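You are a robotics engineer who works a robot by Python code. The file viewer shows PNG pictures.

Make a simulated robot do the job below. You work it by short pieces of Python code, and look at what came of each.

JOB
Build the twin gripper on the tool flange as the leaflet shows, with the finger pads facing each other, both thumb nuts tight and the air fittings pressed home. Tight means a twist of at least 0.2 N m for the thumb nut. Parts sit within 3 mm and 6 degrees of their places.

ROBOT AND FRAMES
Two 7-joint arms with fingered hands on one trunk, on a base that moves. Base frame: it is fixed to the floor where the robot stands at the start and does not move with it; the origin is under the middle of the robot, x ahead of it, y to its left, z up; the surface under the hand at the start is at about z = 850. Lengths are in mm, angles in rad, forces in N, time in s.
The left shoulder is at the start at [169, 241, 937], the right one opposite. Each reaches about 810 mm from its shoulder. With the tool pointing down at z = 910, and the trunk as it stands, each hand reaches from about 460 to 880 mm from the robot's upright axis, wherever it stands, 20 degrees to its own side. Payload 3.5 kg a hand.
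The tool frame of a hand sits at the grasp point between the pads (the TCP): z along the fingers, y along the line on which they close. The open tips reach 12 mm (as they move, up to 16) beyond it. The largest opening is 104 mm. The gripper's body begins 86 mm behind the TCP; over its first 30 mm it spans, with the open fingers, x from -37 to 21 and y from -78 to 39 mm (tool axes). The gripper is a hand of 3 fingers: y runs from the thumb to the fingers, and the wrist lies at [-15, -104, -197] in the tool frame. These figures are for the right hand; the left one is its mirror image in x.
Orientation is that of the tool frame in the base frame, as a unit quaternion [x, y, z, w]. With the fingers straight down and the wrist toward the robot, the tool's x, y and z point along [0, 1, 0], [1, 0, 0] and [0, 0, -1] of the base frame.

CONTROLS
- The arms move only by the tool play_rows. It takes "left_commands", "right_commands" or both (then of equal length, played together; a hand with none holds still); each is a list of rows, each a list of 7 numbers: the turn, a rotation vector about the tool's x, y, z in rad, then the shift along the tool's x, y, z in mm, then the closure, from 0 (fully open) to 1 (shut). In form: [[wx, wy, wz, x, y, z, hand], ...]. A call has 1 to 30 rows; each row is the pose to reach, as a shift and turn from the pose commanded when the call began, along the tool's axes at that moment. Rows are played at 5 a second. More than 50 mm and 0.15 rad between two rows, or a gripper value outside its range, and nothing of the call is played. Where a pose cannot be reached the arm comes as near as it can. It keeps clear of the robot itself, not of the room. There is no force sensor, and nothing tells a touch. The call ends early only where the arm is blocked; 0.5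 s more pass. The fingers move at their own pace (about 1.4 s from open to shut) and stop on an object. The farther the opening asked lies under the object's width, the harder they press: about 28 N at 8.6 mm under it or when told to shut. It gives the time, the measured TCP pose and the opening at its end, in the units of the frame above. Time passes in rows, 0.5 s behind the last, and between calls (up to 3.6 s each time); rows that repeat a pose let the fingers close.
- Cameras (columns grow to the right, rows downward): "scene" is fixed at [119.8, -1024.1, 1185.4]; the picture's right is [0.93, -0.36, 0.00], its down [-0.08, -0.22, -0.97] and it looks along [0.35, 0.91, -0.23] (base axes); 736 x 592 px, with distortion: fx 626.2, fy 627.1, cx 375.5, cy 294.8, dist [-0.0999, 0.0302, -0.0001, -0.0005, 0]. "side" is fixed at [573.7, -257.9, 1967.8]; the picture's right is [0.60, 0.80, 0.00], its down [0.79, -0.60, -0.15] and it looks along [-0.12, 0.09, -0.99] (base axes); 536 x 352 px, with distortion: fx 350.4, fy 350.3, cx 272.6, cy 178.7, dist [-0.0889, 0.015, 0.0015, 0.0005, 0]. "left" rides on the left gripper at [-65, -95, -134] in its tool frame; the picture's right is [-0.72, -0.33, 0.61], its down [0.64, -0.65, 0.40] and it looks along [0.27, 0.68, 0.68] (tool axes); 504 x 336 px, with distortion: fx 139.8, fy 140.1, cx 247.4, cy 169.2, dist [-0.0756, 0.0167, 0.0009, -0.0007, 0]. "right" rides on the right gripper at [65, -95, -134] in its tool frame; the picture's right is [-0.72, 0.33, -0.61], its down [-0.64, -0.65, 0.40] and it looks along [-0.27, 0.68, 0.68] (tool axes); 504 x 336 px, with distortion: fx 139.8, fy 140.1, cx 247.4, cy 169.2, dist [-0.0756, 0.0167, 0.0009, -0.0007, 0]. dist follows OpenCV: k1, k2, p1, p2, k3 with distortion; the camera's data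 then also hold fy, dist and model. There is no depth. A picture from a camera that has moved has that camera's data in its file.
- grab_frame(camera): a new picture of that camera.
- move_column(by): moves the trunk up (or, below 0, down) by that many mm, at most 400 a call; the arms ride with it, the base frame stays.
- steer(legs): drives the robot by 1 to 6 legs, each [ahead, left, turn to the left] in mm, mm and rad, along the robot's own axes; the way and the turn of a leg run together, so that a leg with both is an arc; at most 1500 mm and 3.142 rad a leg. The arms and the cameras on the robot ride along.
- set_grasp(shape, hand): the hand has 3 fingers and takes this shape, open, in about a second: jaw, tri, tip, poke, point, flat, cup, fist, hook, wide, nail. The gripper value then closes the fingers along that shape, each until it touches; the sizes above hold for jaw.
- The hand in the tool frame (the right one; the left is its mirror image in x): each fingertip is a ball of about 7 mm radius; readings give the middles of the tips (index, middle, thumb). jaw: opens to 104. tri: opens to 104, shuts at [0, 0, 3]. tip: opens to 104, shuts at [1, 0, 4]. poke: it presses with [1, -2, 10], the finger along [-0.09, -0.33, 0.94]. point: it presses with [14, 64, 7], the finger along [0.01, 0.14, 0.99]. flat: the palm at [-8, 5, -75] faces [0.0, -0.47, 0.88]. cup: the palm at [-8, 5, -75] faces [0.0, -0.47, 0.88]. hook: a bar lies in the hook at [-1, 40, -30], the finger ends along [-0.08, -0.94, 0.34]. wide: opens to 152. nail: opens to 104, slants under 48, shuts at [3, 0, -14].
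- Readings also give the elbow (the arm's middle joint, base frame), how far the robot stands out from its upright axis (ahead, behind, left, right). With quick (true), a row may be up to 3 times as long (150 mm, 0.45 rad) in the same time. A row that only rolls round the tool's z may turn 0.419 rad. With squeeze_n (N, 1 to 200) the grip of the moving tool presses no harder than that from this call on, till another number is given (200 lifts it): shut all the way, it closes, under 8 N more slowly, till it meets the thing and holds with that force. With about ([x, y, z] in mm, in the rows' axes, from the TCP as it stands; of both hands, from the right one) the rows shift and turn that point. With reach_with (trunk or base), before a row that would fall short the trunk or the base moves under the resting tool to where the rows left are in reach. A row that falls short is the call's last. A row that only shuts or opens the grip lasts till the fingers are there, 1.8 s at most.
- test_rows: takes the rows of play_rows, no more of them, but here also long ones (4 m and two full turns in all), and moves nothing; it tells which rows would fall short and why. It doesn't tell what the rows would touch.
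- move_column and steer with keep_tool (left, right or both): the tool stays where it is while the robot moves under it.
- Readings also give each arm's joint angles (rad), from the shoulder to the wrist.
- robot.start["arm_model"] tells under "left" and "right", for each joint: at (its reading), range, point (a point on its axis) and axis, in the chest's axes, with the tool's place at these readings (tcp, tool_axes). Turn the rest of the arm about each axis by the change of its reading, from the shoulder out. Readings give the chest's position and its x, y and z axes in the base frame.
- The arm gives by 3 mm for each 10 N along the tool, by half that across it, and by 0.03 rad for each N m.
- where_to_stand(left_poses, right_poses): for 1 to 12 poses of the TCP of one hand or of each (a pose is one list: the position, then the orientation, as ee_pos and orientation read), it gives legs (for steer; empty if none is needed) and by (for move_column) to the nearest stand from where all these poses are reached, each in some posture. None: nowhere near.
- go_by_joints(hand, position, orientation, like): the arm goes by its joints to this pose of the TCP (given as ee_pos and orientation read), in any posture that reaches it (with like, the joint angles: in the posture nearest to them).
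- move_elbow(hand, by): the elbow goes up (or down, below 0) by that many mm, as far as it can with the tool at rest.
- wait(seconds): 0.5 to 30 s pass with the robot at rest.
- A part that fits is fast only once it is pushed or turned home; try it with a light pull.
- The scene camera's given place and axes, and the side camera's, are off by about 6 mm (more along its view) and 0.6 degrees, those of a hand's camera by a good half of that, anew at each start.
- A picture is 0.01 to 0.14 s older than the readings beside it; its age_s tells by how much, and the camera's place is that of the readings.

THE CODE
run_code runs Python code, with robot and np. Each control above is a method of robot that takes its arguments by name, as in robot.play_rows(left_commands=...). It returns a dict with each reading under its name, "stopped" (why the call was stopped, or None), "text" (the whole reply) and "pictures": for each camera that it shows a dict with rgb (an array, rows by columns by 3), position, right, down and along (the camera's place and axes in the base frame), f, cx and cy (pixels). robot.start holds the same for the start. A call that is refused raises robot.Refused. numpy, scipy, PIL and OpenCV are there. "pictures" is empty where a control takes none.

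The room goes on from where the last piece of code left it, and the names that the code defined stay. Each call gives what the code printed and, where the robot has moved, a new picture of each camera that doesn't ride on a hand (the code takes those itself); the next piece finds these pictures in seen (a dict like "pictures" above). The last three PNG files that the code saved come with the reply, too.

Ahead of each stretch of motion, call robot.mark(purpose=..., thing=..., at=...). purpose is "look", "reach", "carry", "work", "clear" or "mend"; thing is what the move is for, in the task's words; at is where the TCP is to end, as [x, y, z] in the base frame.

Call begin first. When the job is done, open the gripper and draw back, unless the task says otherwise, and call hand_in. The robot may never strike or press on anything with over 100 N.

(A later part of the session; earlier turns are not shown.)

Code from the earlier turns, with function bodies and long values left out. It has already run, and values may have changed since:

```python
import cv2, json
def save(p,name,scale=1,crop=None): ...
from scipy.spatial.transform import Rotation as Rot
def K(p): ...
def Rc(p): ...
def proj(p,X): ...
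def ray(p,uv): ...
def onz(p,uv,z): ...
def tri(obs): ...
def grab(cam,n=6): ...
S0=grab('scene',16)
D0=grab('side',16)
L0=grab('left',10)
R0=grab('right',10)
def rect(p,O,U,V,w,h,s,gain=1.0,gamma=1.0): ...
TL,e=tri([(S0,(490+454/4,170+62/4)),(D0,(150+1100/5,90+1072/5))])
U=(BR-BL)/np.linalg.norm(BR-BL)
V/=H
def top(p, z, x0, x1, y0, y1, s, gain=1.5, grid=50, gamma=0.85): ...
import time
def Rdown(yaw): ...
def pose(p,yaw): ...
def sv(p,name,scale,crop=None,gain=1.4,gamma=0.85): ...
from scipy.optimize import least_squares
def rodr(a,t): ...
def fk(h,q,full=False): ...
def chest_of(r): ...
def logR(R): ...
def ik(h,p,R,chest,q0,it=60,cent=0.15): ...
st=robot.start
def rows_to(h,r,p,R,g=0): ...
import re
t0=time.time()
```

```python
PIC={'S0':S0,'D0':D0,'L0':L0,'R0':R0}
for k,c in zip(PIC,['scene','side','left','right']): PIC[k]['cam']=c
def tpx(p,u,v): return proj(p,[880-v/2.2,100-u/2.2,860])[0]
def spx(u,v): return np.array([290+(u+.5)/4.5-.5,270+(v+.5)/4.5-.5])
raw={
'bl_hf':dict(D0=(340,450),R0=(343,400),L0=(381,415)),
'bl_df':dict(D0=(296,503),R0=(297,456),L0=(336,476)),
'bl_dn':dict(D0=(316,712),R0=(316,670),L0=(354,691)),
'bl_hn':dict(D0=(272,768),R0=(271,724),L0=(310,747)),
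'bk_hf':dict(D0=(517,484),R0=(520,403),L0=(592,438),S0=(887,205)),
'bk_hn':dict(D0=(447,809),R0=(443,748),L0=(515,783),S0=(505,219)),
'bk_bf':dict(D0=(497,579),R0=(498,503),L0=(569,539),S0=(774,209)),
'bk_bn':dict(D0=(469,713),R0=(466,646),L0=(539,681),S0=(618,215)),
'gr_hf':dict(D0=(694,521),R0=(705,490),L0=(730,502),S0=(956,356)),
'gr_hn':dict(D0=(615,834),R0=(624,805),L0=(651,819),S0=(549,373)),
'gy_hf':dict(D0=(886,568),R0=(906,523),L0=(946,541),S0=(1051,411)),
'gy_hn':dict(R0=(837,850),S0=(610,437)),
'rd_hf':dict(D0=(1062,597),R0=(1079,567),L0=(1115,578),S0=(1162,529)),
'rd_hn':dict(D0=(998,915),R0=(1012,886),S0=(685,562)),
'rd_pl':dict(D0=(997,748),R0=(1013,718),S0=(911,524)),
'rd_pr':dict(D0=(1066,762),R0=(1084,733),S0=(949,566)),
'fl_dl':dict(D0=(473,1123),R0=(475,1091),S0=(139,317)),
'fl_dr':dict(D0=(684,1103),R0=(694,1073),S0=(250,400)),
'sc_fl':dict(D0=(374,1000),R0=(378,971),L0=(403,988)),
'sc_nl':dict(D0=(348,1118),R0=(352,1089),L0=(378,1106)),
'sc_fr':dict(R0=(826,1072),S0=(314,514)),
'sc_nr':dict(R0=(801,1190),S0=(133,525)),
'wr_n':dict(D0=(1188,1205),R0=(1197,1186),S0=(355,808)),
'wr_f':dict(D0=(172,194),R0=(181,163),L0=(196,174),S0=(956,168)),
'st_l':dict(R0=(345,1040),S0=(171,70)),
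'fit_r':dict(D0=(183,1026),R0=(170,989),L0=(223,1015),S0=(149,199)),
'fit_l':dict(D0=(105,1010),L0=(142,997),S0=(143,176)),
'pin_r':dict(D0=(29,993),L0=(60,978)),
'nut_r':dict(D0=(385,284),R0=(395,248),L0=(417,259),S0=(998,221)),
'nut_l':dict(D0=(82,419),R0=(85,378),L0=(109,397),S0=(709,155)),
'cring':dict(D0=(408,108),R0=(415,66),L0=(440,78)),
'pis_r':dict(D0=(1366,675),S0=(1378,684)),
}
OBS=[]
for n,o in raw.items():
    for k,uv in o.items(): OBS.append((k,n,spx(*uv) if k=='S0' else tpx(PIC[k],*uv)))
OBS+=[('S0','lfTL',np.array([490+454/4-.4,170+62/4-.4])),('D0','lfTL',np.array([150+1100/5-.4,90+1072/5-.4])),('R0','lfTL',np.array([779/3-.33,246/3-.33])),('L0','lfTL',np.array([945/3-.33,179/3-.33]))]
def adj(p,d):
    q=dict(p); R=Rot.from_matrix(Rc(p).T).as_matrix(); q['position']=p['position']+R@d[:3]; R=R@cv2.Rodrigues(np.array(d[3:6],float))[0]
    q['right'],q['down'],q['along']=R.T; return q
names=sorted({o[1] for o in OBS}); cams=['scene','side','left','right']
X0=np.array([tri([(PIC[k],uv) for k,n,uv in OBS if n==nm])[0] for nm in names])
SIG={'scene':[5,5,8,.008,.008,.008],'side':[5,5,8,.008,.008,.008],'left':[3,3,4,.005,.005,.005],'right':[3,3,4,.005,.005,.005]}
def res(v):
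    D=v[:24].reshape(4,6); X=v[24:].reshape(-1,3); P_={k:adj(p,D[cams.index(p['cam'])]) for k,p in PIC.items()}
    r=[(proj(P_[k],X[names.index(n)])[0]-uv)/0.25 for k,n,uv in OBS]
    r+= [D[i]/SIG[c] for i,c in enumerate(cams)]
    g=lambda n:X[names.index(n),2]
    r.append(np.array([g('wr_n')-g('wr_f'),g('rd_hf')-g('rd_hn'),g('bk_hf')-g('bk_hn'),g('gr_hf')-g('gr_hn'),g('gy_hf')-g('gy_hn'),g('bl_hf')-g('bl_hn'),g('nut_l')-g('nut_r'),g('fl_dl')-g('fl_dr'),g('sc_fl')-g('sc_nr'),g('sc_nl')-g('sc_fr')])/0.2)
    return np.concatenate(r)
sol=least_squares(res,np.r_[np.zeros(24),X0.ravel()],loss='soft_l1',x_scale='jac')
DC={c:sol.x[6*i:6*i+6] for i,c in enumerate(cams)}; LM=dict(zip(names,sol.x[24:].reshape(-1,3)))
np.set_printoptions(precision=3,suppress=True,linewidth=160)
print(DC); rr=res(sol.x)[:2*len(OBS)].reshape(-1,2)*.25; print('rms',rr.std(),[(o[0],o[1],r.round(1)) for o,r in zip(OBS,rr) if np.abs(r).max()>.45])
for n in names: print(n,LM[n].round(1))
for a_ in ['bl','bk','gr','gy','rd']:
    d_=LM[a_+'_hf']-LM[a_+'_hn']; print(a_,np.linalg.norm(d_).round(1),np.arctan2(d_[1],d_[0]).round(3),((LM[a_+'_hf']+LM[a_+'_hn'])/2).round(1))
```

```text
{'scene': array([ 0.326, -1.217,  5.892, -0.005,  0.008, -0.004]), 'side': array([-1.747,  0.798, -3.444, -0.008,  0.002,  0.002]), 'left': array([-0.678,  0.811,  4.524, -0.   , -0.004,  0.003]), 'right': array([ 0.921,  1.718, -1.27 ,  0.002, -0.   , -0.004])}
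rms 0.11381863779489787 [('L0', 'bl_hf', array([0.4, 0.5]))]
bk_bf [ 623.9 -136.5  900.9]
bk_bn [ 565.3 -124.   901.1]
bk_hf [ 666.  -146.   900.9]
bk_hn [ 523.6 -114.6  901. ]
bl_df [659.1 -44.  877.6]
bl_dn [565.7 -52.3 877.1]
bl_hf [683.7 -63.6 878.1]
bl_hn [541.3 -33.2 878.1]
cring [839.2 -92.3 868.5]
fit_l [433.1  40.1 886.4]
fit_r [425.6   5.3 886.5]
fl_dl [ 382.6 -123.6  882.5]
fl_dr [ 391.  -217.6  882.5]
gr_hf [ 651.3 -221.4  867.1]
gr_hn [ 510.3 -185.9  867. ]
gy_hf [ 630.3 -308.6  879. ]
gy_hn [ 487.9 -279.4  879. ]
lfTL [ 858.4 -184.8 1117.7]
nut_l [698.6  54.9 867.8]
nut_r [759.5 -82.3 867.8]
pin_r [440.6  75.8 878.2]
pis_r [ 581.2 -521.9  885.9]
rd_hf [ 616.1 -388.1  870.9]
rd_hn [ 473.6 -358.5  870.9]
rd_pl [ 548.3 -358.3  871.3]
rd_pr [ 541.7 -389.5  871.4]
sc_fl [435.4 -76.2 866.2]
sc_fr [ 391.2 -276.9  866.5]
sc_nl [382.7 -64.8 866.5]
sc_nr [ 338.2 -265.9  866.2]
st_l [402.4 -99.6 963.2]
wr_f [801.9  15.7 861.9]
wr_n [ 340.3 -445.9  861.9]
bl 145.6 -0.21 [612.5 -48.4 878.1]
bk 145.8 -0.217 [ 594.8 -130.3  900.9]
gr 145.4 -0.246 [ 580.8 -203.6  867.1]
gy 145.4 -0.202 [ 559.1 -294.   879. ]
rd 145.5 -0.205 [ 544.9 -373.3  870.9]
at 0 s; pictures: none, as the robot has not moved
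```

```python
src=r'''
import numpy as np, cv2
from PIL import Image
from scipy.spatial.transform import Rotation as Rot
def expR(w): return cv2.Rodrigues(np.array(w,float))[0]
def Rz(a): c,s=np.cos(a),np.sin(a); return np.array([[c,-s,0],[s,c,0],[0,0,1.]])
FLIP=np.array([[-1.,0,0],[0,1,0],[0,0,-1]])   # 'up' frame of the tool: y = tool y, z = -tool z
def line(a,b,step=2.5,trim=2.0):
    a=np.array(a,float);b=np.array(b,float); return ('l',a,b,trim)
def circ(c,r,a0=0,a1=2*np.pi): return ('c',np.array(c,float),r,a0,a1)
def sil(c,r,z0,z1,side): return ('s',np.array(c,float),r,z0,z1,side)
def arc(c,r,near): return ('a',np.array(c,float),r,near)   # half circle near (1) or far (-1) from camera
def csample(cv,t,cl):
    k=cv[0]
    if k=='l':
        a,b,tr=cv[1:]; L=np.linalg.norm(b-a); d=(b-a)/L; tr=min(tr,L*0.3); return a+np.outer(tr+t*(L-2*tr),d),np.tile(d,(len(t),1))
    if k=='c' or k=='a':
        c,r=cv[1:3]
        if k=='c': a0,a1=cv[3:]
        else:
            m=np.arctan2(cl[1]-c[1],cl[0]-c[0])+(0 if cv[3]>0 else np.pi); a0,a1=m-1.25,m+1.25
        an=a0+t*(a1-a0); return c+r*np.c_[np.cos(an),np.sin(an),0*an],np.c_[-np.sin(an),np.cos(an),0*an]
    if k=='s':
        c,r,z0,z1,side=cv[1:]; v=cl[:2]-c[:2]; D=np.linalg.norm(v); m=np.arctan2(v[1],v[0])+side*np.arccos(min(1,r/D))
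        return np.c_[np.full(len(t),c[0]+r*np.cos(m)),np.full(len(t),c[1]+r*np.sin(m)),z0+t*(z1-z0)],np.tile([0,0,1.],(len(t),1))
def rectc(cx,cy,L,W,z,nm,trim=2.0):
    P=[[cx+L/2,cy+W/2,z],[cx-L/2,cy+W/2,z],[cx-L/2,cy-W/2,z],[cx+L/2,cy-W/2,z]]
    return {nm+s:line(P[i],P[(i+1)%4],trim=trim) for i,s in enumerate(['+y','-x','-y','+x'])}
def boxc(cx,cy,L,W,z0,z1,nm,cl,trim=1.5,bottom=True):
    d=rectc(cx,cy,L,W,z1,nm+'t',trim)
    vis={'+y':cl[1]>cy+W/2,'-y':cl[1]<cy-W/2,'+x':cl[0]>cx+L/2,'-x':cl[0]<cx-L/2}
    if bottom:
        for k,v in rectc(cx,cy,L,W,z0,'',trim).items():
            if vis[k]: d[nm+'b'+k]=v
    for sx in (1,-1):
        for sy in (1,-1):
            a='+x' if sx>0 else '-x'; b='+y' if sy>0 else '-y'
            if vis[a]!=vis[b]: d[nm+'v'+a+b]=line([cx+sx*L/2,cy+sy*W/2,z0],[cx+sx*L/2,cy+sy*W/2,z1],trim=trim)
            elif vis[a] and vis[b]: d[nm+'i'+a+b]=line([cx+sx*L/2,cy+sy*W/2,z0],[cx+sx*L/2,cy+sy*W/2,z1],trim=trim)
    return d
def cylc(c,r,z0,z1,nm,top=True,bot=True,m=1.0):
    d={nm+'s1':sil([c[0],c[1],0],r,z0+m,z1-m,1),nm+'s2':sil([c[0],c[1],0],r,z0+m,z1-m,-1)}
    if top: d[nm+'tn']=arc([c[0],c[1],z1],r,1); d[nm+'tf']=arc([c[0],c[1],z1],r,-1)
    if bot: d[nm+'bn']=arc([c[0],c[1],z0],r,1)
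    return d
'''
open('geo.py','w').write(src); exec(src)
PAR={};PRI={};OBJ={};STATE={};TERMS={}
def setp(n,v,s=None,mean=None):
    PAR[n]=np.array(v,float)
    if s is not None: PRI[n]=(np.array(v if mean is None else mean,float),np.ones(len(PAR[n]))*np.array(s,float))
for c in cams: setp('cam:'+c,DC[c],SIG[c],np.zeros(6))
def tcp_of(r,h='right'): return np.array(r[h+'_ee_pos'],float),Rot.from_quat(r[h+'_orientation']).as_matrix()
HE={}
for h,k in [('right','R0'),('left','L0')]:
    p,R=tcp_of(st,h); HE[h]=(R.T@(PIC[k]['position']-p),R.T@Rot.from_matrix(Rc(PIC[k]).T).as_matrix()); print(h,HE[h])
NS=[.4,.4,.4,.002,.002,.002]
def new_state(n,r,pics):
    STATE[n]={h:tcp_of(r,h) for h in ['left','right']}; STATE[n]['r']={k:v for k,v in r.items() if k!='pictures'}
    for c,p in pics.items():
        if c in HE:   # finer pose from the camera's data
            R=Rot.from_matrix(Rc(p).T).as_matrix()@HE[c][1].T; STATE[n][c]=(p['position']-R@HE[c][0],R)
        p['cam']=c;p['state']=n; PIC[n+c[0].upper() if c!='side' else n+'D']=p
    for h in ['left','right']: setp('n:%s:%s'%(n,h),np.zeros(6),NS)
PIC={}
new_state('0',st,{'scene':S0,'side':D0,'left':L0,'right':R0})
def tcp_true(n,h='right'):
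    p,R=STATE[n][h]; d=PAR['n:%s:%s'%(n,h)]; return p+d[:3],expR(d[3:])@R
def camof(k):
    p=PIC[k]; c=p['cam']; q={kk:p[kk] for kk in ('f','fy','cx','cy','dist')}
    if c in HE: tp,tR=tcp_true(p['state'],c); pos=tp+tR@HE[c][0]; R=tR@HE[c][1]
    else:
        if '_R' not in p: p['_R']=Rot.from_matrix(Rc(p).T).as_matrix()
        pos=p['position'];R=p['_R']
    d=PAR['cam:'+c]; q['position']=pos+R@d[:3]; q['right'],q['down'],q['along']=(R@expR(d[3:])).T; q['f32']=p['f32'];q['rgb']=p['rgb']; return q
def opose(o,state=None):
    v=PAR['o:'+o]; p=v[:3]; R=expR([v[3],v[4],0])@Rz(v[5])
    if OBJ[o].get('held'):
        tp,tR=tcp_true(state,OBJ[o]['held']); U_=tR@FLIP; return tp+U_@p,U_@R
    return p,R
def add_obj(o,kind,pose6,sig=[5,5,5,1e-4,1e-4,.1],held=None):
    OBJ[o]=dict(kind=kind,held=held); setp('o:'+o,pose6,sig)
KIND={}
def curves(k,o,cam=None):
    cam=cam or camof(k); p,R=opose(o,PIC[k]['state']); cl=R.T@(cam['position']-p); kd=OBJ[o]['kind']
    return KIND[kd][0](cl),p,R,cl,cam
def deps(k,o):
    c=PIC[k]['cam']; s=PIC[k]['state']; d=['cam:'+c]
    if c in HE: d.append('n:%s:%s'%(s,c))
    if o is not None:
        d+=['o:'+o]+KIND[OBJ[o]['kind']][1]
        if OBJ[o].get('held') and 'n:%s:%s'%(s,OBJ[o]['held']) not in d: d.append('n:%s:%s'%(s,OBJ[o]['held']))
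    return d
MASK={}
def track(k,o,sel=None,w=1.5,thr=5,skip=None,wt=1.0):
    C,p,R,cl,cam=curves(k,o); img=PIC[k]['f32']; items=[]; Hh,Ww=img.shape[:2]
    for nm,cv in C.items():
        if sel and not re.match('^(%s)'%sel,nm): continue
        if skip and re.match('^(%s)'%skip,nm): continue
        X,T=csample(cv,np.linspace(0,1,12),cl); Xw=X@R.T+p
        cc=(Xw-cam['position'])@Rc(cam).T
        if (cc[:,2]<15).any() or (np.hypot(cc[:,0],cc[:,1])/cc[:,2]>2.6).all(): continue
        Lp=np.linalg.norm(np.diff(proj(cam,Xw),axis=0),axis=1).sum(); n=int(np.clip(Lp/1.5,2,80))
        t=(np.arange(n)+.5)/n; X,T=csample(cv,t,cl); Xw=X@R.T+p; uv=proj(cam,Xw); tt=proj(cam,Xw+0.05*T@R.T)-uv; tt/=np.linalg.norm(tt,axis=1)[:,None]+1e-12; nn=np.c_[-tt[:,1],tt[:,0]]
        s=np.arange(-w-.75,w+.76,.25); prof=0
        for off in (-.5,0,.5):
            m=(uv[:,None]+s[None,:,None]*nn[:,None]+off*tt[:,None]).astype(np.float32); prof=prof+cv2.remap(img,m[...,0],m[...,1],cv2.INTER_CUBIC)/3
        g=np.linalg.norm(prof[:,4:]-prof[:,:-4],axis=2)/np.sqrt(3); sg=s[2:-2]
        pk=(g[:,1:-1]>=g[:,:-2])&(g[:,1:-1]>g[:,2:]); sc=np.where(pk,g[:,1:-1]*np.exp(-.5*(sg[1:-1]/w)**2),-1); j=sc.argmax(1)+1; i=np.arange(n)
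        ok=(sc.max(1)>0)&(g[i,j]>thr)&(uv[:,0]>3)&(uv[:,0]<Ww-4)&(uv[:,1]>3)&(uv[:,1]<Hh-4)
        den=g[i,j-1]-2*g[i,j]+g[i,j+1]; d=sg[j]+.25*np.clip(.5*(g[i,j-1]-g[i,j+1])/np.minimum(den,-1e-6),-1,1)
        if k in MASK: ok&=MASK[k][np.clip(uv[:,1].round().astype(int),0,Hh-1),np.clip(uv[:,0].round().astype(int),0,Ww-1)]==0
        if ok.sum(): items.append((nm,t[ok],(uv+d[:,None]*nn)[ok],nn[ok],wt*np.minimum(1,g[i,j][ok]/15)))
    TERMS[(k,o)]=dict(items=items,args=(sel,thr,skip,wt))
def tres(key):
    k,o=key; T_=TERMS[key]
    if 'fn' in T_: return T_['fn']()
    if not T_['items']: return np.zeros(0)
    C,p,R,cl,cam=curves(k,o); out=[]
    Xs=[csample(C[nm],t,cl)[0] if nm in C else np.full((len(t),3),np.nan) for nm,t,m,nn,wt in T_['items']]
    uv=proj(cam,np.concatenate(Xs)@R.T+p); m=np.concatenate([i[2] for i in T_['items']]); nn=np.concatenate([i[3] for i in T_['items']]); wt=np.concatenate([i[4] for i in T_['items']])
    return np.nan_to_num(((uv-m)*nn).sum(1)*wt/0.35)
def tdeps(key): return TERMS[key]['deps'] if 'deps' in TERMS[key] else deps(*key)
COV={}
def solve(free,keys=None,it=4):
    keys=[k for k in (keys or TERMS) if any(d in free for d in tdeps(k))]; free=list(free); off={};N=0
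    for f in free: off[f]=N;N+=len(PAR[f])
    for _ in range(it):
        Hs=np.zeros((N,N));g=np.zeros(N)
        for key in keys:
            r=tres(key)
            if not len(r): continue
            W_=np.ones(len(r)) if TERMS[key].get('plain') else 1/(1+(r/0.9)**2); J=[];idx=[]
            for f in tdeps(key):
                if f not in off: continue
                for i in range(len(PAR[f])):
                    if f in PRI and PRI[f][1][i]<2e-4: continue
                    h=1e-4; PAR[f][i]+=h; J.append((tres(key)-r)/h); PAR[f][i]-=h; idx.append(off[f]+i)
            if not J: continue
            J=np.array(J); Hs[np.ix_(idx,idx)]+=(J*W_)@J.T; g[idx]+=(J*W_)@r
        for f in free:
            m,s=PRI[f]; i=np.arange(off[f],off[f]+len(m)); Hs[i,i]+=1/s**2; g[i]+=(PAR[f]-m)/s**2
        Ci=np.linalg.inv(Hs); dx=-Ci@g
        for f in free: PAR[f]+=dx[off[f]:off[f]+len(PAR[f])]; COV[f]=np.sqrt(np.diag(Ci)[off[f]:off[f]+len(PAR[f])])
def retrack(keys,w=1.2):
    for key in keys:
        if 'args' in TERMS[key]: sel,thr,skip,wt=TERMS[key]['args']; track(*key,sel=sel,w=w,thr=thr,skip=skip,wt=wt)
def fit(free,keys,ws=(2,1.2,1.0)):
    for w in ws: retrack(keys,w); solve(free,keys,3)
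def show(k,objs,scale=8,crop=None,name=None,gain=1.4,gamma=.8,pts=True,pad=8,lines=True):
    cam=camof(k); L=[]
    for o in objs:
        C,p,R,cl,_=curves(k,o,cam)
        for nm,cv in C.items(): L.append(proj(cam,csample(cv,np.linspace(0,1,24),cl)[0]@R.T+p))
    if crop is None:
        A=np.concatenate(L); Hh,Ww=cam['f32'].shape[:2]; crop=(max(0,int(A[:,0].min()-pad)),max(0,int(A[:,1].min()-pad)),min(Ww,int(A[:,0].max()+pad)),min(Hh,int(A[:,1].max()+pad)))
    if scale>50: scale=scale/max(crop[2]-crop[0],crop[3]-crop[1])
    im=sv(cam,None,scale,crop,gain,gamma).copy(); f=lambda uv:(((uv-crop[:2]+.5)*scale-.5)*16).round().astype(np.int32)
    if lines:
        for uv in L: cv2.polylines(im,[f(uv)],False,(0,255,255),1,cv2.LINE_AA,4)
    if pts:
        for o in objs:
            for it_ in TERMS.get((k,o),{}).get('items',[]):
                for u in f(it_[2]): cv2.circle(im,tuple(map(int,u)),24,(255,0,255),-1,cv2.LINE_AA,4)
    cv2.putText(im,'%s %s x%.1f'%(k,crop[:2],scale),(4,14),0,.5,(255,255,0),1)
    if name: Image.fromarray(im).save(name)
    return im
def mosaic(ims,name,cols=None):
    cols=cols or len(ims); rows=[]
    for i in range(0,len(ims),cols):
        r=ims[i:i+cols]; h=max(a.shape[0] for a in r); rows.append(np.concatenate([np.pad(a,((0,h-a.shape[0]),(0,4),(0,0))) for a in r],1))
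    w=max(a.shape[1] for a in rows); Image.fromarray(np.concatenate([np.pad(a,((0,4),(0,w-a.shape[1]),(0,0))) for a in rows],0)).save(name)
# part kinds (z=0 at the top face)
setp('d:plate',[174,55,145.5,3.8],[3,3,1,.7]); setp('d:th',[12,36,2,14,6],[1,1,.5,1,1]); setp('d:blue',[16,44.5,13.5,4.3],[2,2,2,1]); setp('d:black',[30,16.3],[1,1]); setp('d:green',[16],[1]); setp('d:grey',[42,16,4.5],[3,3,1]); setp('d:red',[40,13,16,11,4.3],[3,3,1,1,1])
def plate(cl,H):
    L,W,S,r=PAR['d:plate']; d=boxc(0,0,L,W,-H,0,'',cl,3); d['h+']=circ([S/2,0,0],r); d['h-']=circ([-S/2,0,0],r); return d
def k_blue(cl):
    d=plate(cl,PAR['d:th'][0]); r,u,v,rd=PAR['d:blue']; d['c']=circ([0,0,0],r); d['d+']=circ([u,v,0],rd); d['d-']=circ([-u,-v,0],rd); return d
def k_black(cl):
    d=plate(cl,PAR['d:th'][1]); u,r=PAR['d:black']; d['c+']=circ([u,0,0],r); d['c-']=circ([-u,0,0],r); return d
def k_green(cl):
    d={k:v for k,v in plate(cl,PAR['d:th'][2]).items() if k[0] in 'th'}; u=PAR['d:black'][0]; r=PAR['d:green'][0]; d['c+']=circ([u,0,0],r); d['c-']=circ([-u,0,0],r); return d
def k_grey(cl):
    d=plate(cl,PAR['d:th'][3]); u=PAR['d:black'][0]; l,w,r=PAR['d:grey']; d.update(rectc(u,0,w,l,0,'sA')); d.update(rectc(-u,0,w,l,0,'sB')); return d
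def k_red(cl):
    d=plate(cl,PAR['d:th'][4]); u=PAR['d:black'][0]; l,w,v,ro,ri=PAR['d:red']; d.update(rectc(u,0,w,l,0,'sA')); d.update(rectc(-u,0,w,l,0,'sB'))
    for s,n in ((1,'+'),(-1,'-')): d['po'+n]=circ([0,s*v,0],ro); d['pi'+n]=circ([0,s*v,0],ri)
    return d
KIND['blue']=(k_blue,['d:plate','d:th','d:blue']);KIND['black']=(k_black,['d:plate','d:th','d:black']);KIND['green']=(k_green,['d:plate','d:th','d:black','d:green']);KIND['grey']=(k_grey,['d:plate','d:th','d:black','d:grey']);KIND['red']=(k_red,['d:plate','d:th','d:black','d:red'])
setp('d:flange',[174,55,20,16.3,4.3,3,80.7,226,76,10],[3,3,2,1,1,.5,2,5,5,2])
def k_flange(cl):
    L,W,H,rc,rd,rs,hs,Lb,Wb,Hb=PAR['d:flange']; S=PAR['d:plate'][2]; _,u,v,_=PAR['d:blue']
    d=boxc(0,0,L,W,-H,0,'',cl,3,bottom=False); d['c']=circ([0,0,0],rc); d['d+']=circ([u,v,0],rd); d['d-']=circ([-u,-v,0],rd)
    d.update(cylc([S/2,0],rs,2,hs,'sL',bot=False,m=3)); d.update(cylc([-S/2,0],rs,2,hs,'sR',bot=False,m=3))
    d.update(boxc(0,0,Lb,Wb,-H-Hb,-H,'B',cl,3)); return d
KIND['flange']=(k_flange,['d:flange','d:plate','d:blue'])
for o,a_ in zip(['blue','black','green','grey','red'],['bl','bk','gr','gy','rd']):
    d_=LM[a_+'_hf']-LM[a_+'_hn']; add_obj(o,o,np.r_[(LM[a_+'_hf']+LM[a_+'_hn'])/2,0,0,np.arctan2(d_[1],d_[0])])
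add_obj('flange','flange',np.r_[(LM['fl_dl']+LM['fl_dr'])/2,0,0,-0.216+np.pi/2])
PL=['blue','black','green','grey','red','flange']
show('0R',PL,7,name='a.png'); show('0S',PL,5.5,name='b.png')
```

```text
right (array([  65.246,  -94.273, -132.86 ]), array([[-0.72 , -0.641, -0.265],
       [ 0.327, -0.651,  0.685],
       [-0.612,  0.406,  0.678]]))
left (array([ -66.111,  -94.611, -134.028]), array([[-0.72 ,  0.64 ,  0.268],
       [-0.327, -0.654,  0.683],
       [ 0.612,  0.404,  0.68 ]]))
at 0 s; pictures: a.png, b.png
```

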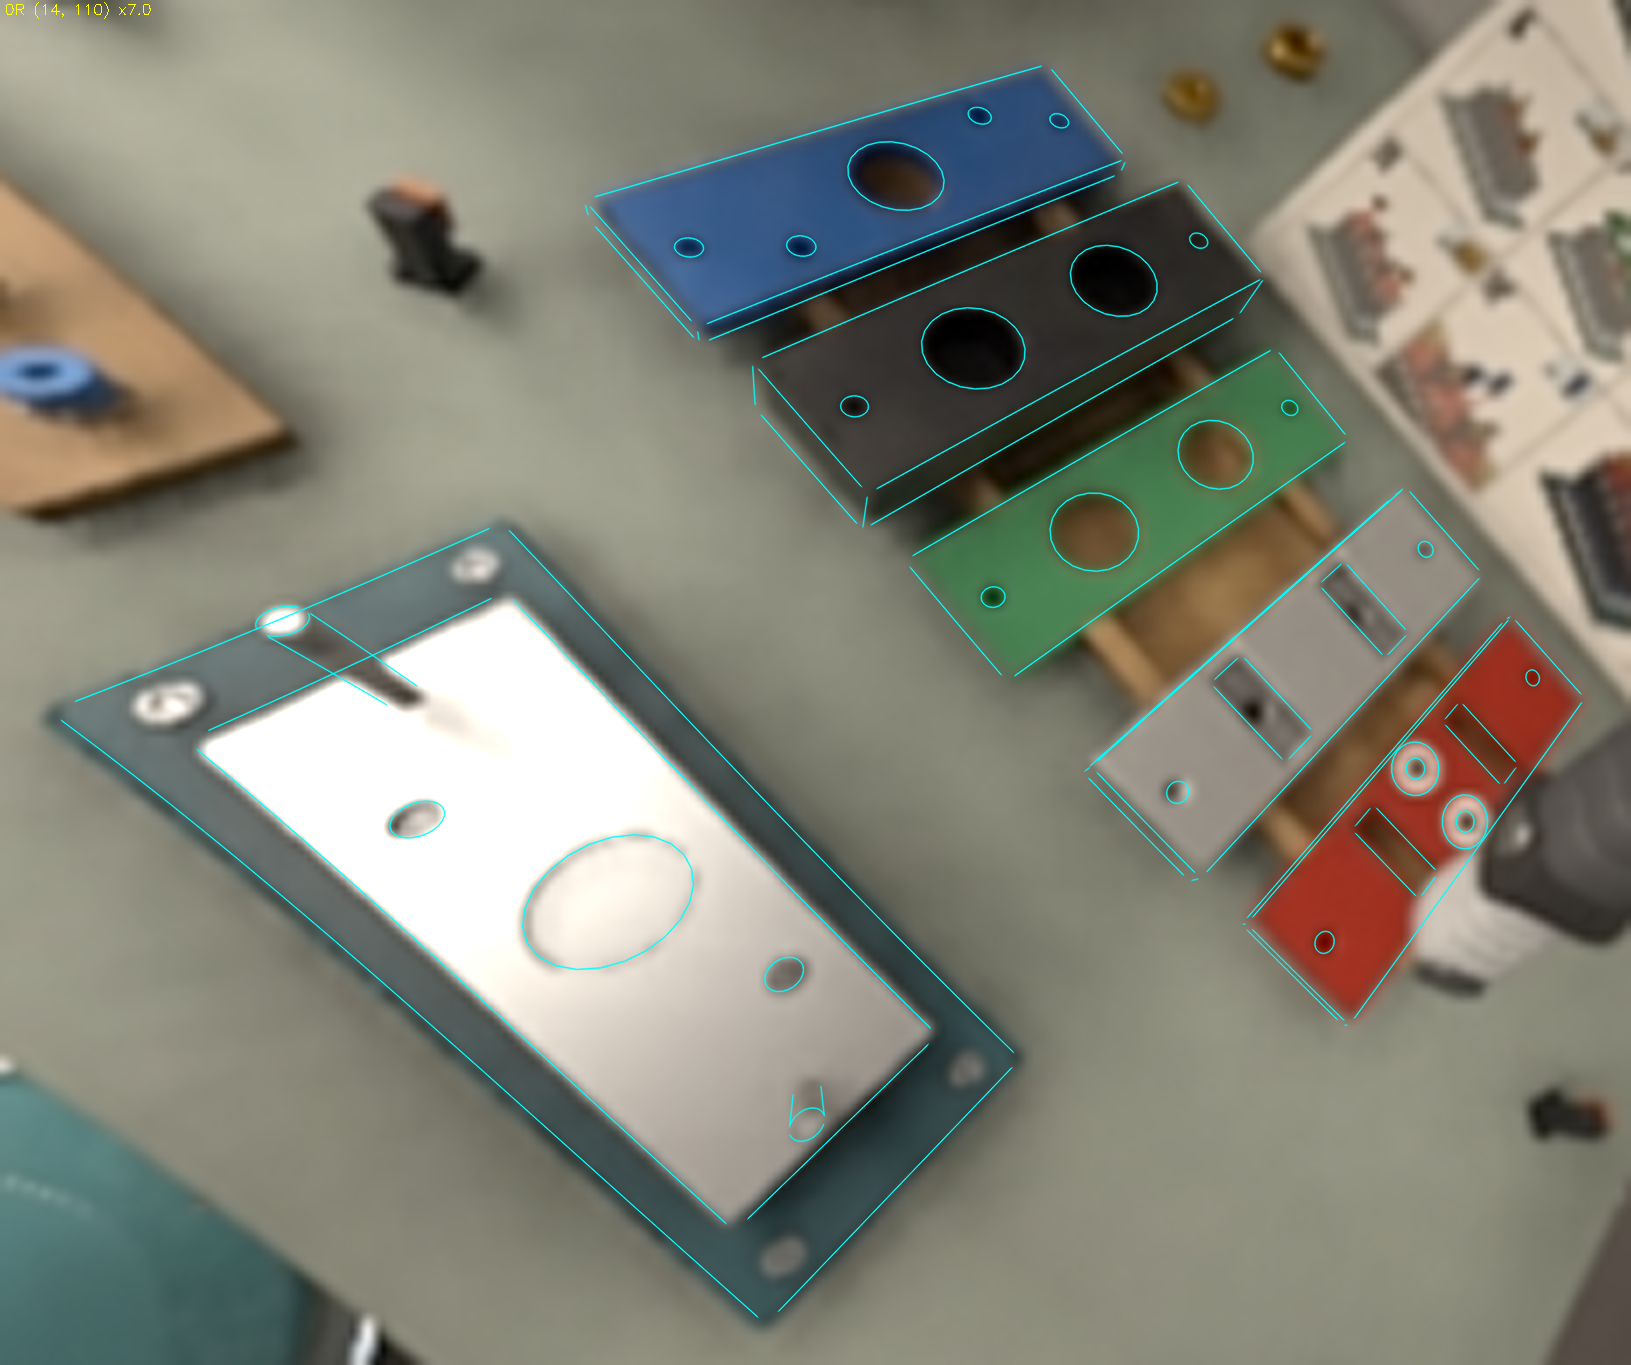

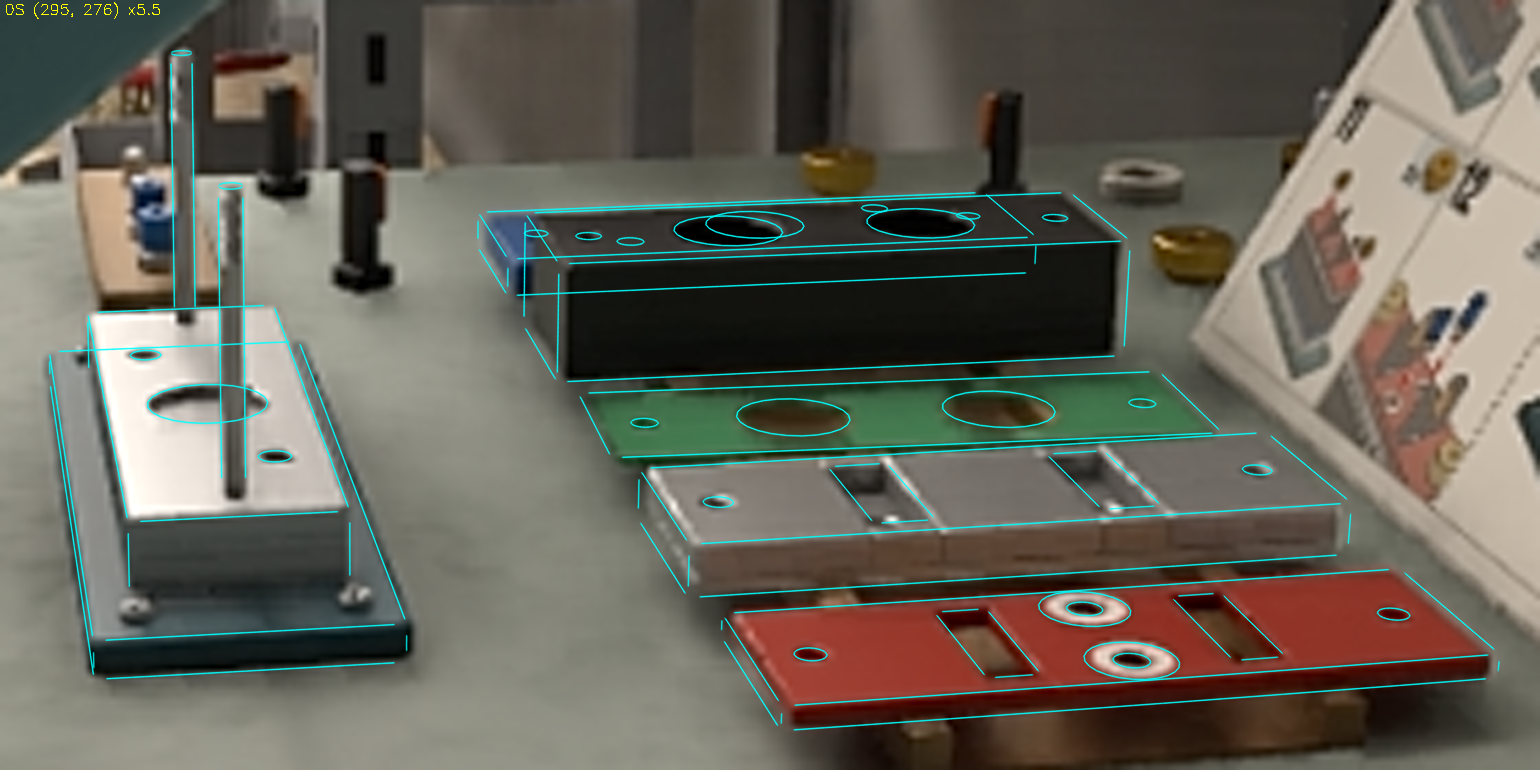

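```python
A_=np.array([[-.720,-.6405,-.2665],[.327,-.6525,.684],[-.612,.405,.679]]); A_=Rot.from_matrix(A_).as_matrix()
HE['right']=(np.array([65.3,-94.7,-133.7]),A_); Mx=np.diag([-1.,1,1]); HE['left']=(Mx@HE['right'][0],Mx@A_@Mx)
PIC={}; new_state('0',st,{'scene':S0,'side':D0,'left':L0,'right':R0})
def mask(k,*polys):
    m=MASK.setdefault(k,np.zeros(PIC[k]['f32'].shape[:2],np.uint8))
    for P_ in polys: cv2.fillPoly(m,[np.array(P_).round().astype(np.int32)],1)
mask('0R',[(213,240),(226,224),(248,210),(270,170),(252,150),(300,130),(504,130),(504,336),(370,336),(370,255),(310,205),(275,230),(245,245),(222,256),(213,250)])
mask('0D',np.array([(330,400),(400,430),(470,520),(540,595),(575,670),(520,735),(470,680),(390,620),(250,510)])/5+[150,90])
PAR['d:plate'][0]=170; PAR['d:flange'][0]=170; PAR['d:flange'][5]=2.6; PAR['d:flange'][7]=228;PAR['d:flange'][9]=9
for k in PIC:
    for o in PL:
        if k=='0S' and o=='blue': continue
        if k=='0L' and o in('flange','red'): track(k,o,sel='Bt\\+x|h\\+' if o=='flange' else 't\\+x|h\\+',w=2); continue
        track(k,o,w=2,skip=('b|v|i|Bb|Bv|Bi|s[LR]' if k in('0D',) else 'Bt\\+x' if k=='0S' else 'b|v|i|Bb|Bv|Bi|sR' if o!='black' else 'i'))
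def cam_s(): return ['cam:'+c for c in cams]
DIM=[k for k in PAR if k[:2]=='d:']
def zterm():
    th=PAR['d:th']; z=np.array([PAR['o:'+o][2] for o in PL[:5]])-th; return (z[1:]-z[0])/0.05
TERMS[('z','rack')]=dict(fn=zterm,deps=['d:th']+['o:'+o for o in PL[:5]],plain=1)
fit(cam_s()+DIM+['o:'+o for o in PL],list(TERMS))
for k in cam_s()+DIM+['o:'+o for o in PL]: print(k,PAR[k],COV[k].round(2))
show('0R',PL,7,name='a.png'); show('0S',PL,5.5,name='b.png')
```

```text
cam:scene [-0.704 -0.336  3.065 -0.004  0.008 -0.003] [2.66 1.58 3.36 0.   0.   0.  ]
cam:side [ 3.584  5.027 -3.94  -0.004 -0.003  0.004] [3.3  3.12 3.27 0.   0.   0.  ]
cam:left [-1.093 -0.62   2.495 -0.005 -0.005  0.004] [1.82 1.65 1.87 0.   0.   0.  ]
cam:right [ 1.153  1.697 -1.983 -0.    -0.002 -0.003] [1.51 1.48 1.64 0.   0.   0.  ]
d:plate [169.138  55.961 145.738   3.314] [0.56 0.2  0.5  0.08]
d:th [12.061 35.582  2.035 12.802  5.336] [0.37 0.16 0.11 0.09 0.09]
d:blue [15.405 44.948 13.911  3.606] [0.16 0.2  0.13 0.21]
d:black [29.994 16.003] [0.11 0.11]
d:green [15.997] [0.11]
d:grey [42.979 16.102  4.5  ] [0.35 0.17 1.  ]
d:red [41.801 13.204 15.879  9.992  4.192] [0.49 0.21 0.16 0.12 0.17]
d:flange [169.896  55.343  20.437  17.36    4.553   2.758  81.946 230.337  80.092   8.575] [0.59 0.2  0.14 0.11 0.1  0.05 0.37 0.78 0.27 0.14]
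o:blue [611.097 -48.177 877.074   0.      0.     -0.216] [1.59 1.55 1.66 0.   0.   0.  ]
o:black [ 593.736 -129.962  900.619    0.       0.      -0.214] [1.52 1.47 1.6  0.   0.   0.  ]
o:green [ 579.694 -203.662  867.048    0.       0.      -0.246] [1.5  1.46 1.64 0.   0.   0.  ]
o:grey [ 557.714 -293.368  877.787    0.       0.      -0.214] [1.49 1.5  1.63 0.   0.   0.  ]
o:red [ 544.061 -373.413  870.353    0.       0.      -0.205] [1.52 1.58 1.64 0.   0.   0.  ]
o:flange [ 385.747 -170.342  882.698    0.       0.       1.353] [1.53 1.45 1.62 0.   0.   0.  ]
at 0 s; pictures: a.png, b.png
```

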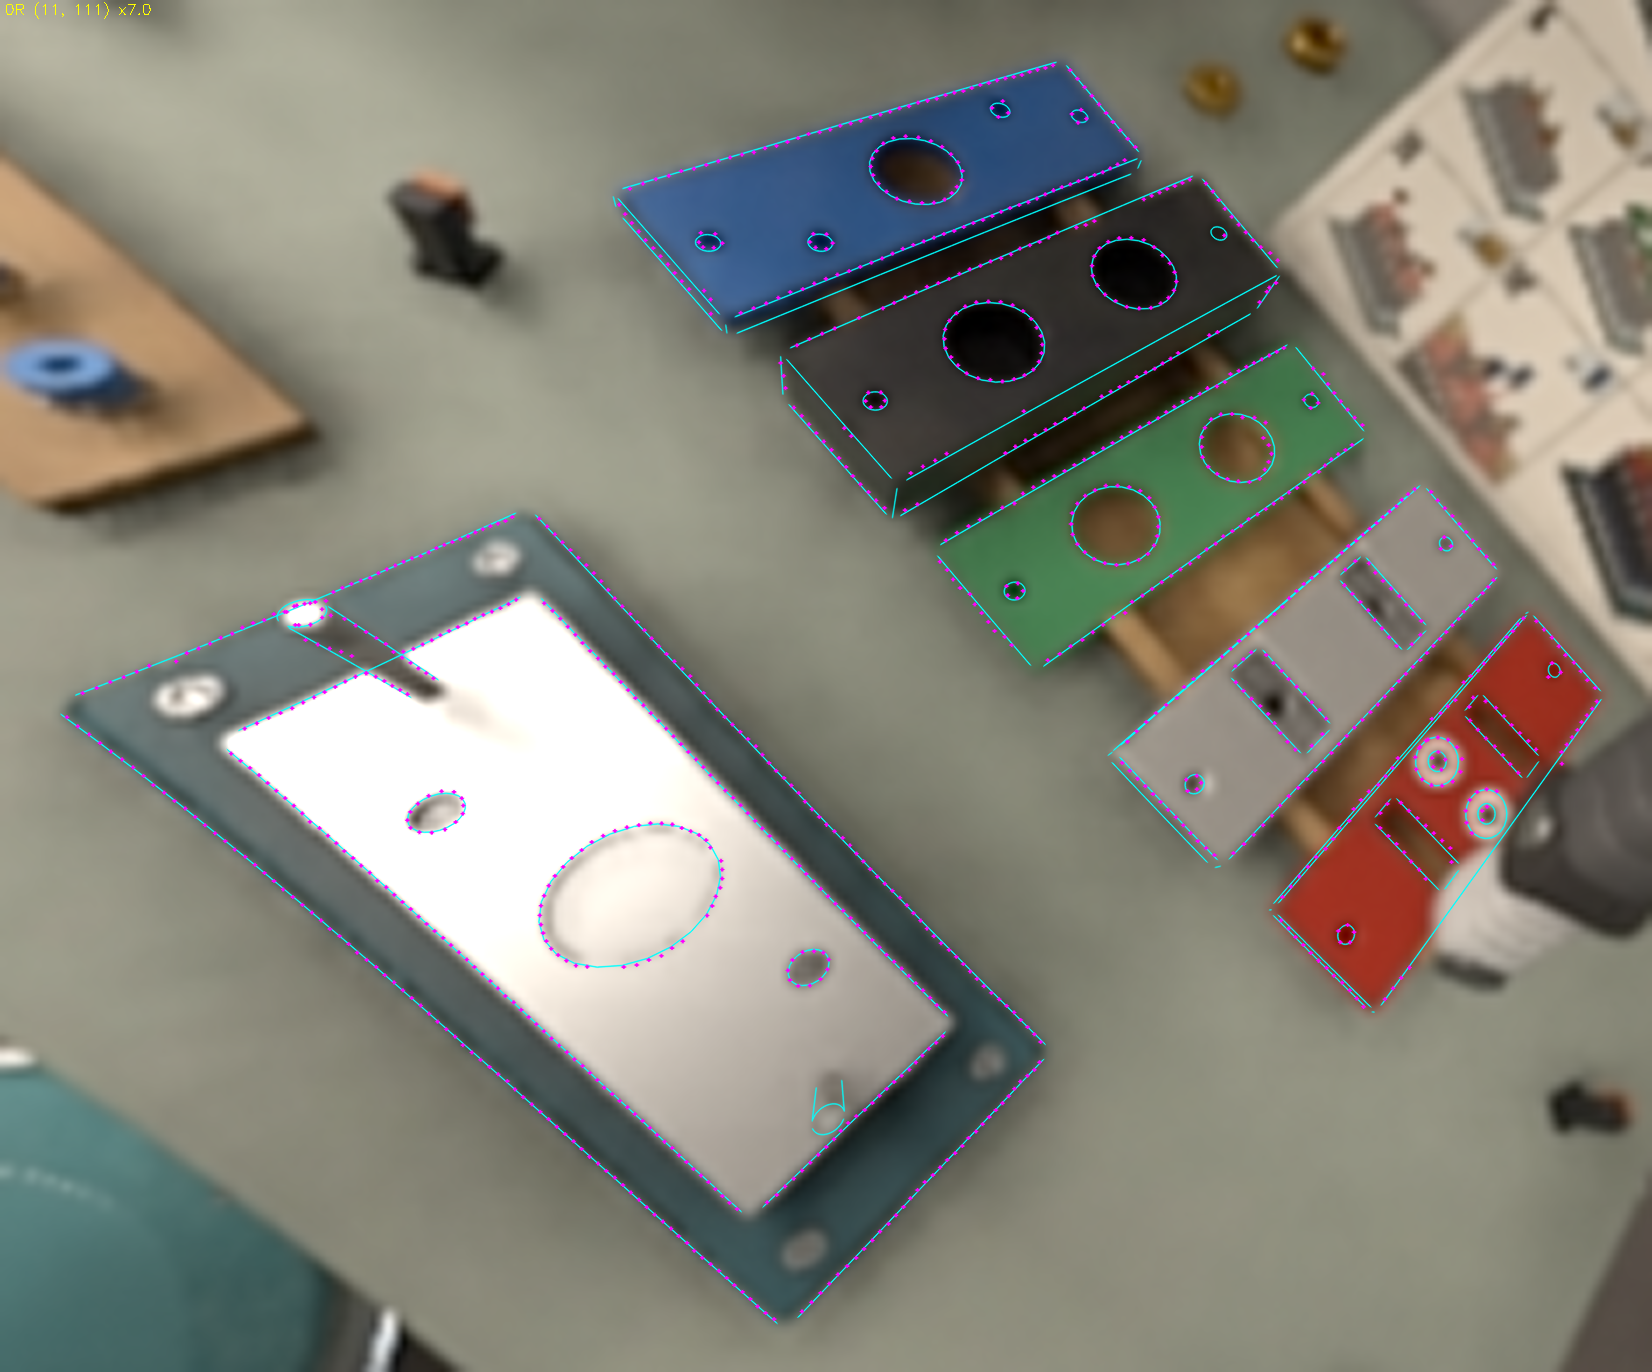

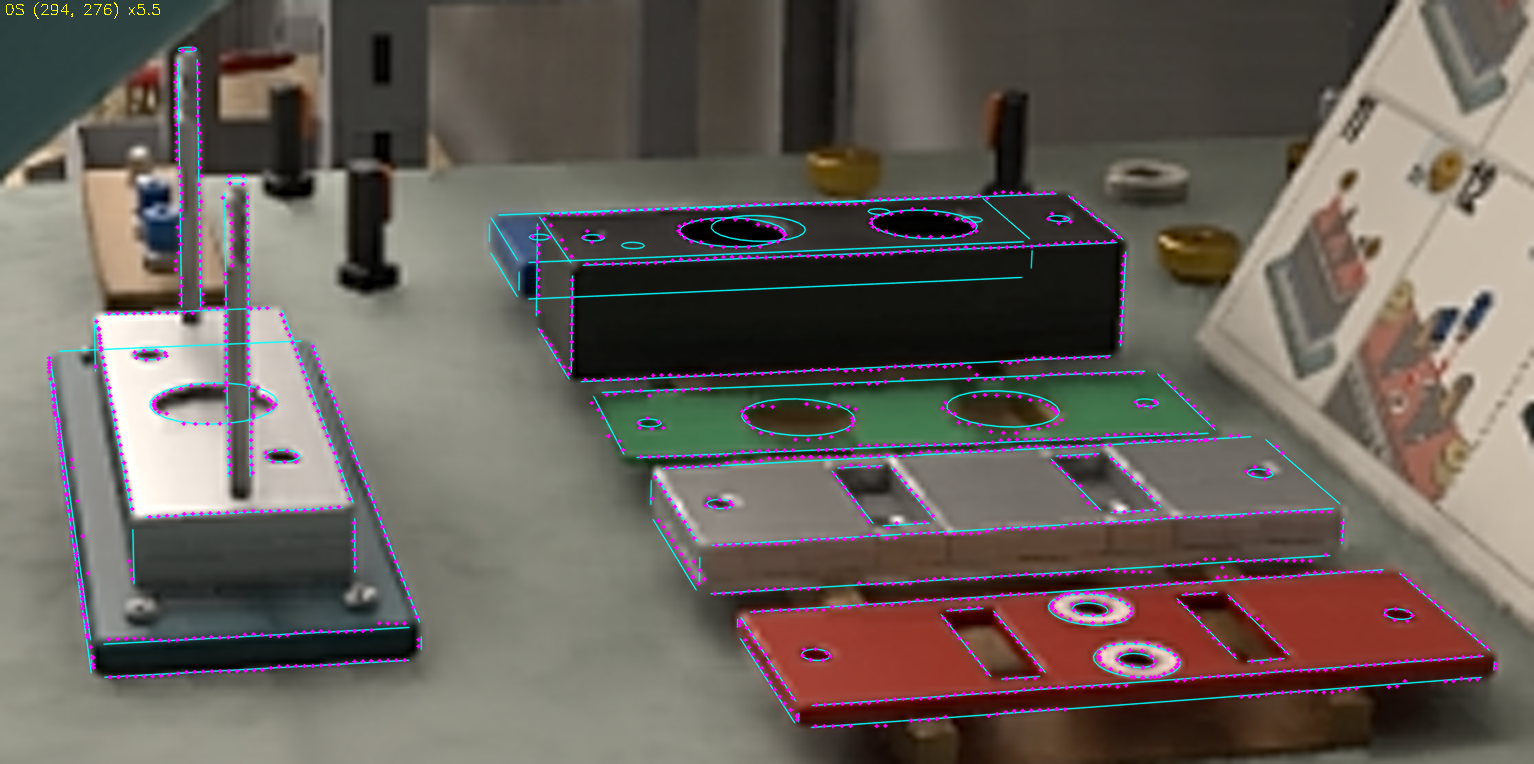

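```python
def zoom(k,X,half=20,scale=10,gain=1.6,gamma=.75):
    uv=proj(camof(k),X)[0]; Hh,Ww=PIC[k]['f32'].shape[:2]
    if not(0<uv[0]<Ww and 0<uv[1]<Hh): return np.zeros((10,10,3),np.uint8)
    c=(max(0,int(uv[0]-half)),max(0,int(uv[1]-half)),min(Ww,int(uv[0]+half)),min(Hh,int(uv[1]+half)))
    im=sv(PIC[k],None,scale,c,gain,gamma).copy(); cv2.putText(im,'%s %s x%g'%(k,c[:2],scale),(4,14),0,.5,(255,255,0),1); return im
parts={'hold':[435,50,875],'f1':[496,5,872],'f2':[480,135,872],'f3':[742,15,872],'f4':[463,-484,872],'pis':[580,-522,868],'wr':[340,-446,858],'nut':[759,-82,862]}
mosaic([zoom('0S',v,25,8) for v in parts.values()],'a.png',4)
parts2={'pins':[445,95,875],'fit':[430,22,880],'f1':[496,5,872],'f2':[480,135,872],'f3':[742,15,872],'cring':[839,-92,865],'pis':[875,8,868],'nut':[759,-82,862]}
mosaic([zoom(k,v,14,7) for k in ['0L','0R','0D'] for v in parts2.values()],'b.png',8)
Image.fromarray(rect(camof('0S'),TL+U*85+V*25,U,V,170,90,10,1.6)).save('c.png')
```

```text
at 0 s; pictures: a.png, b.png, c.png
```

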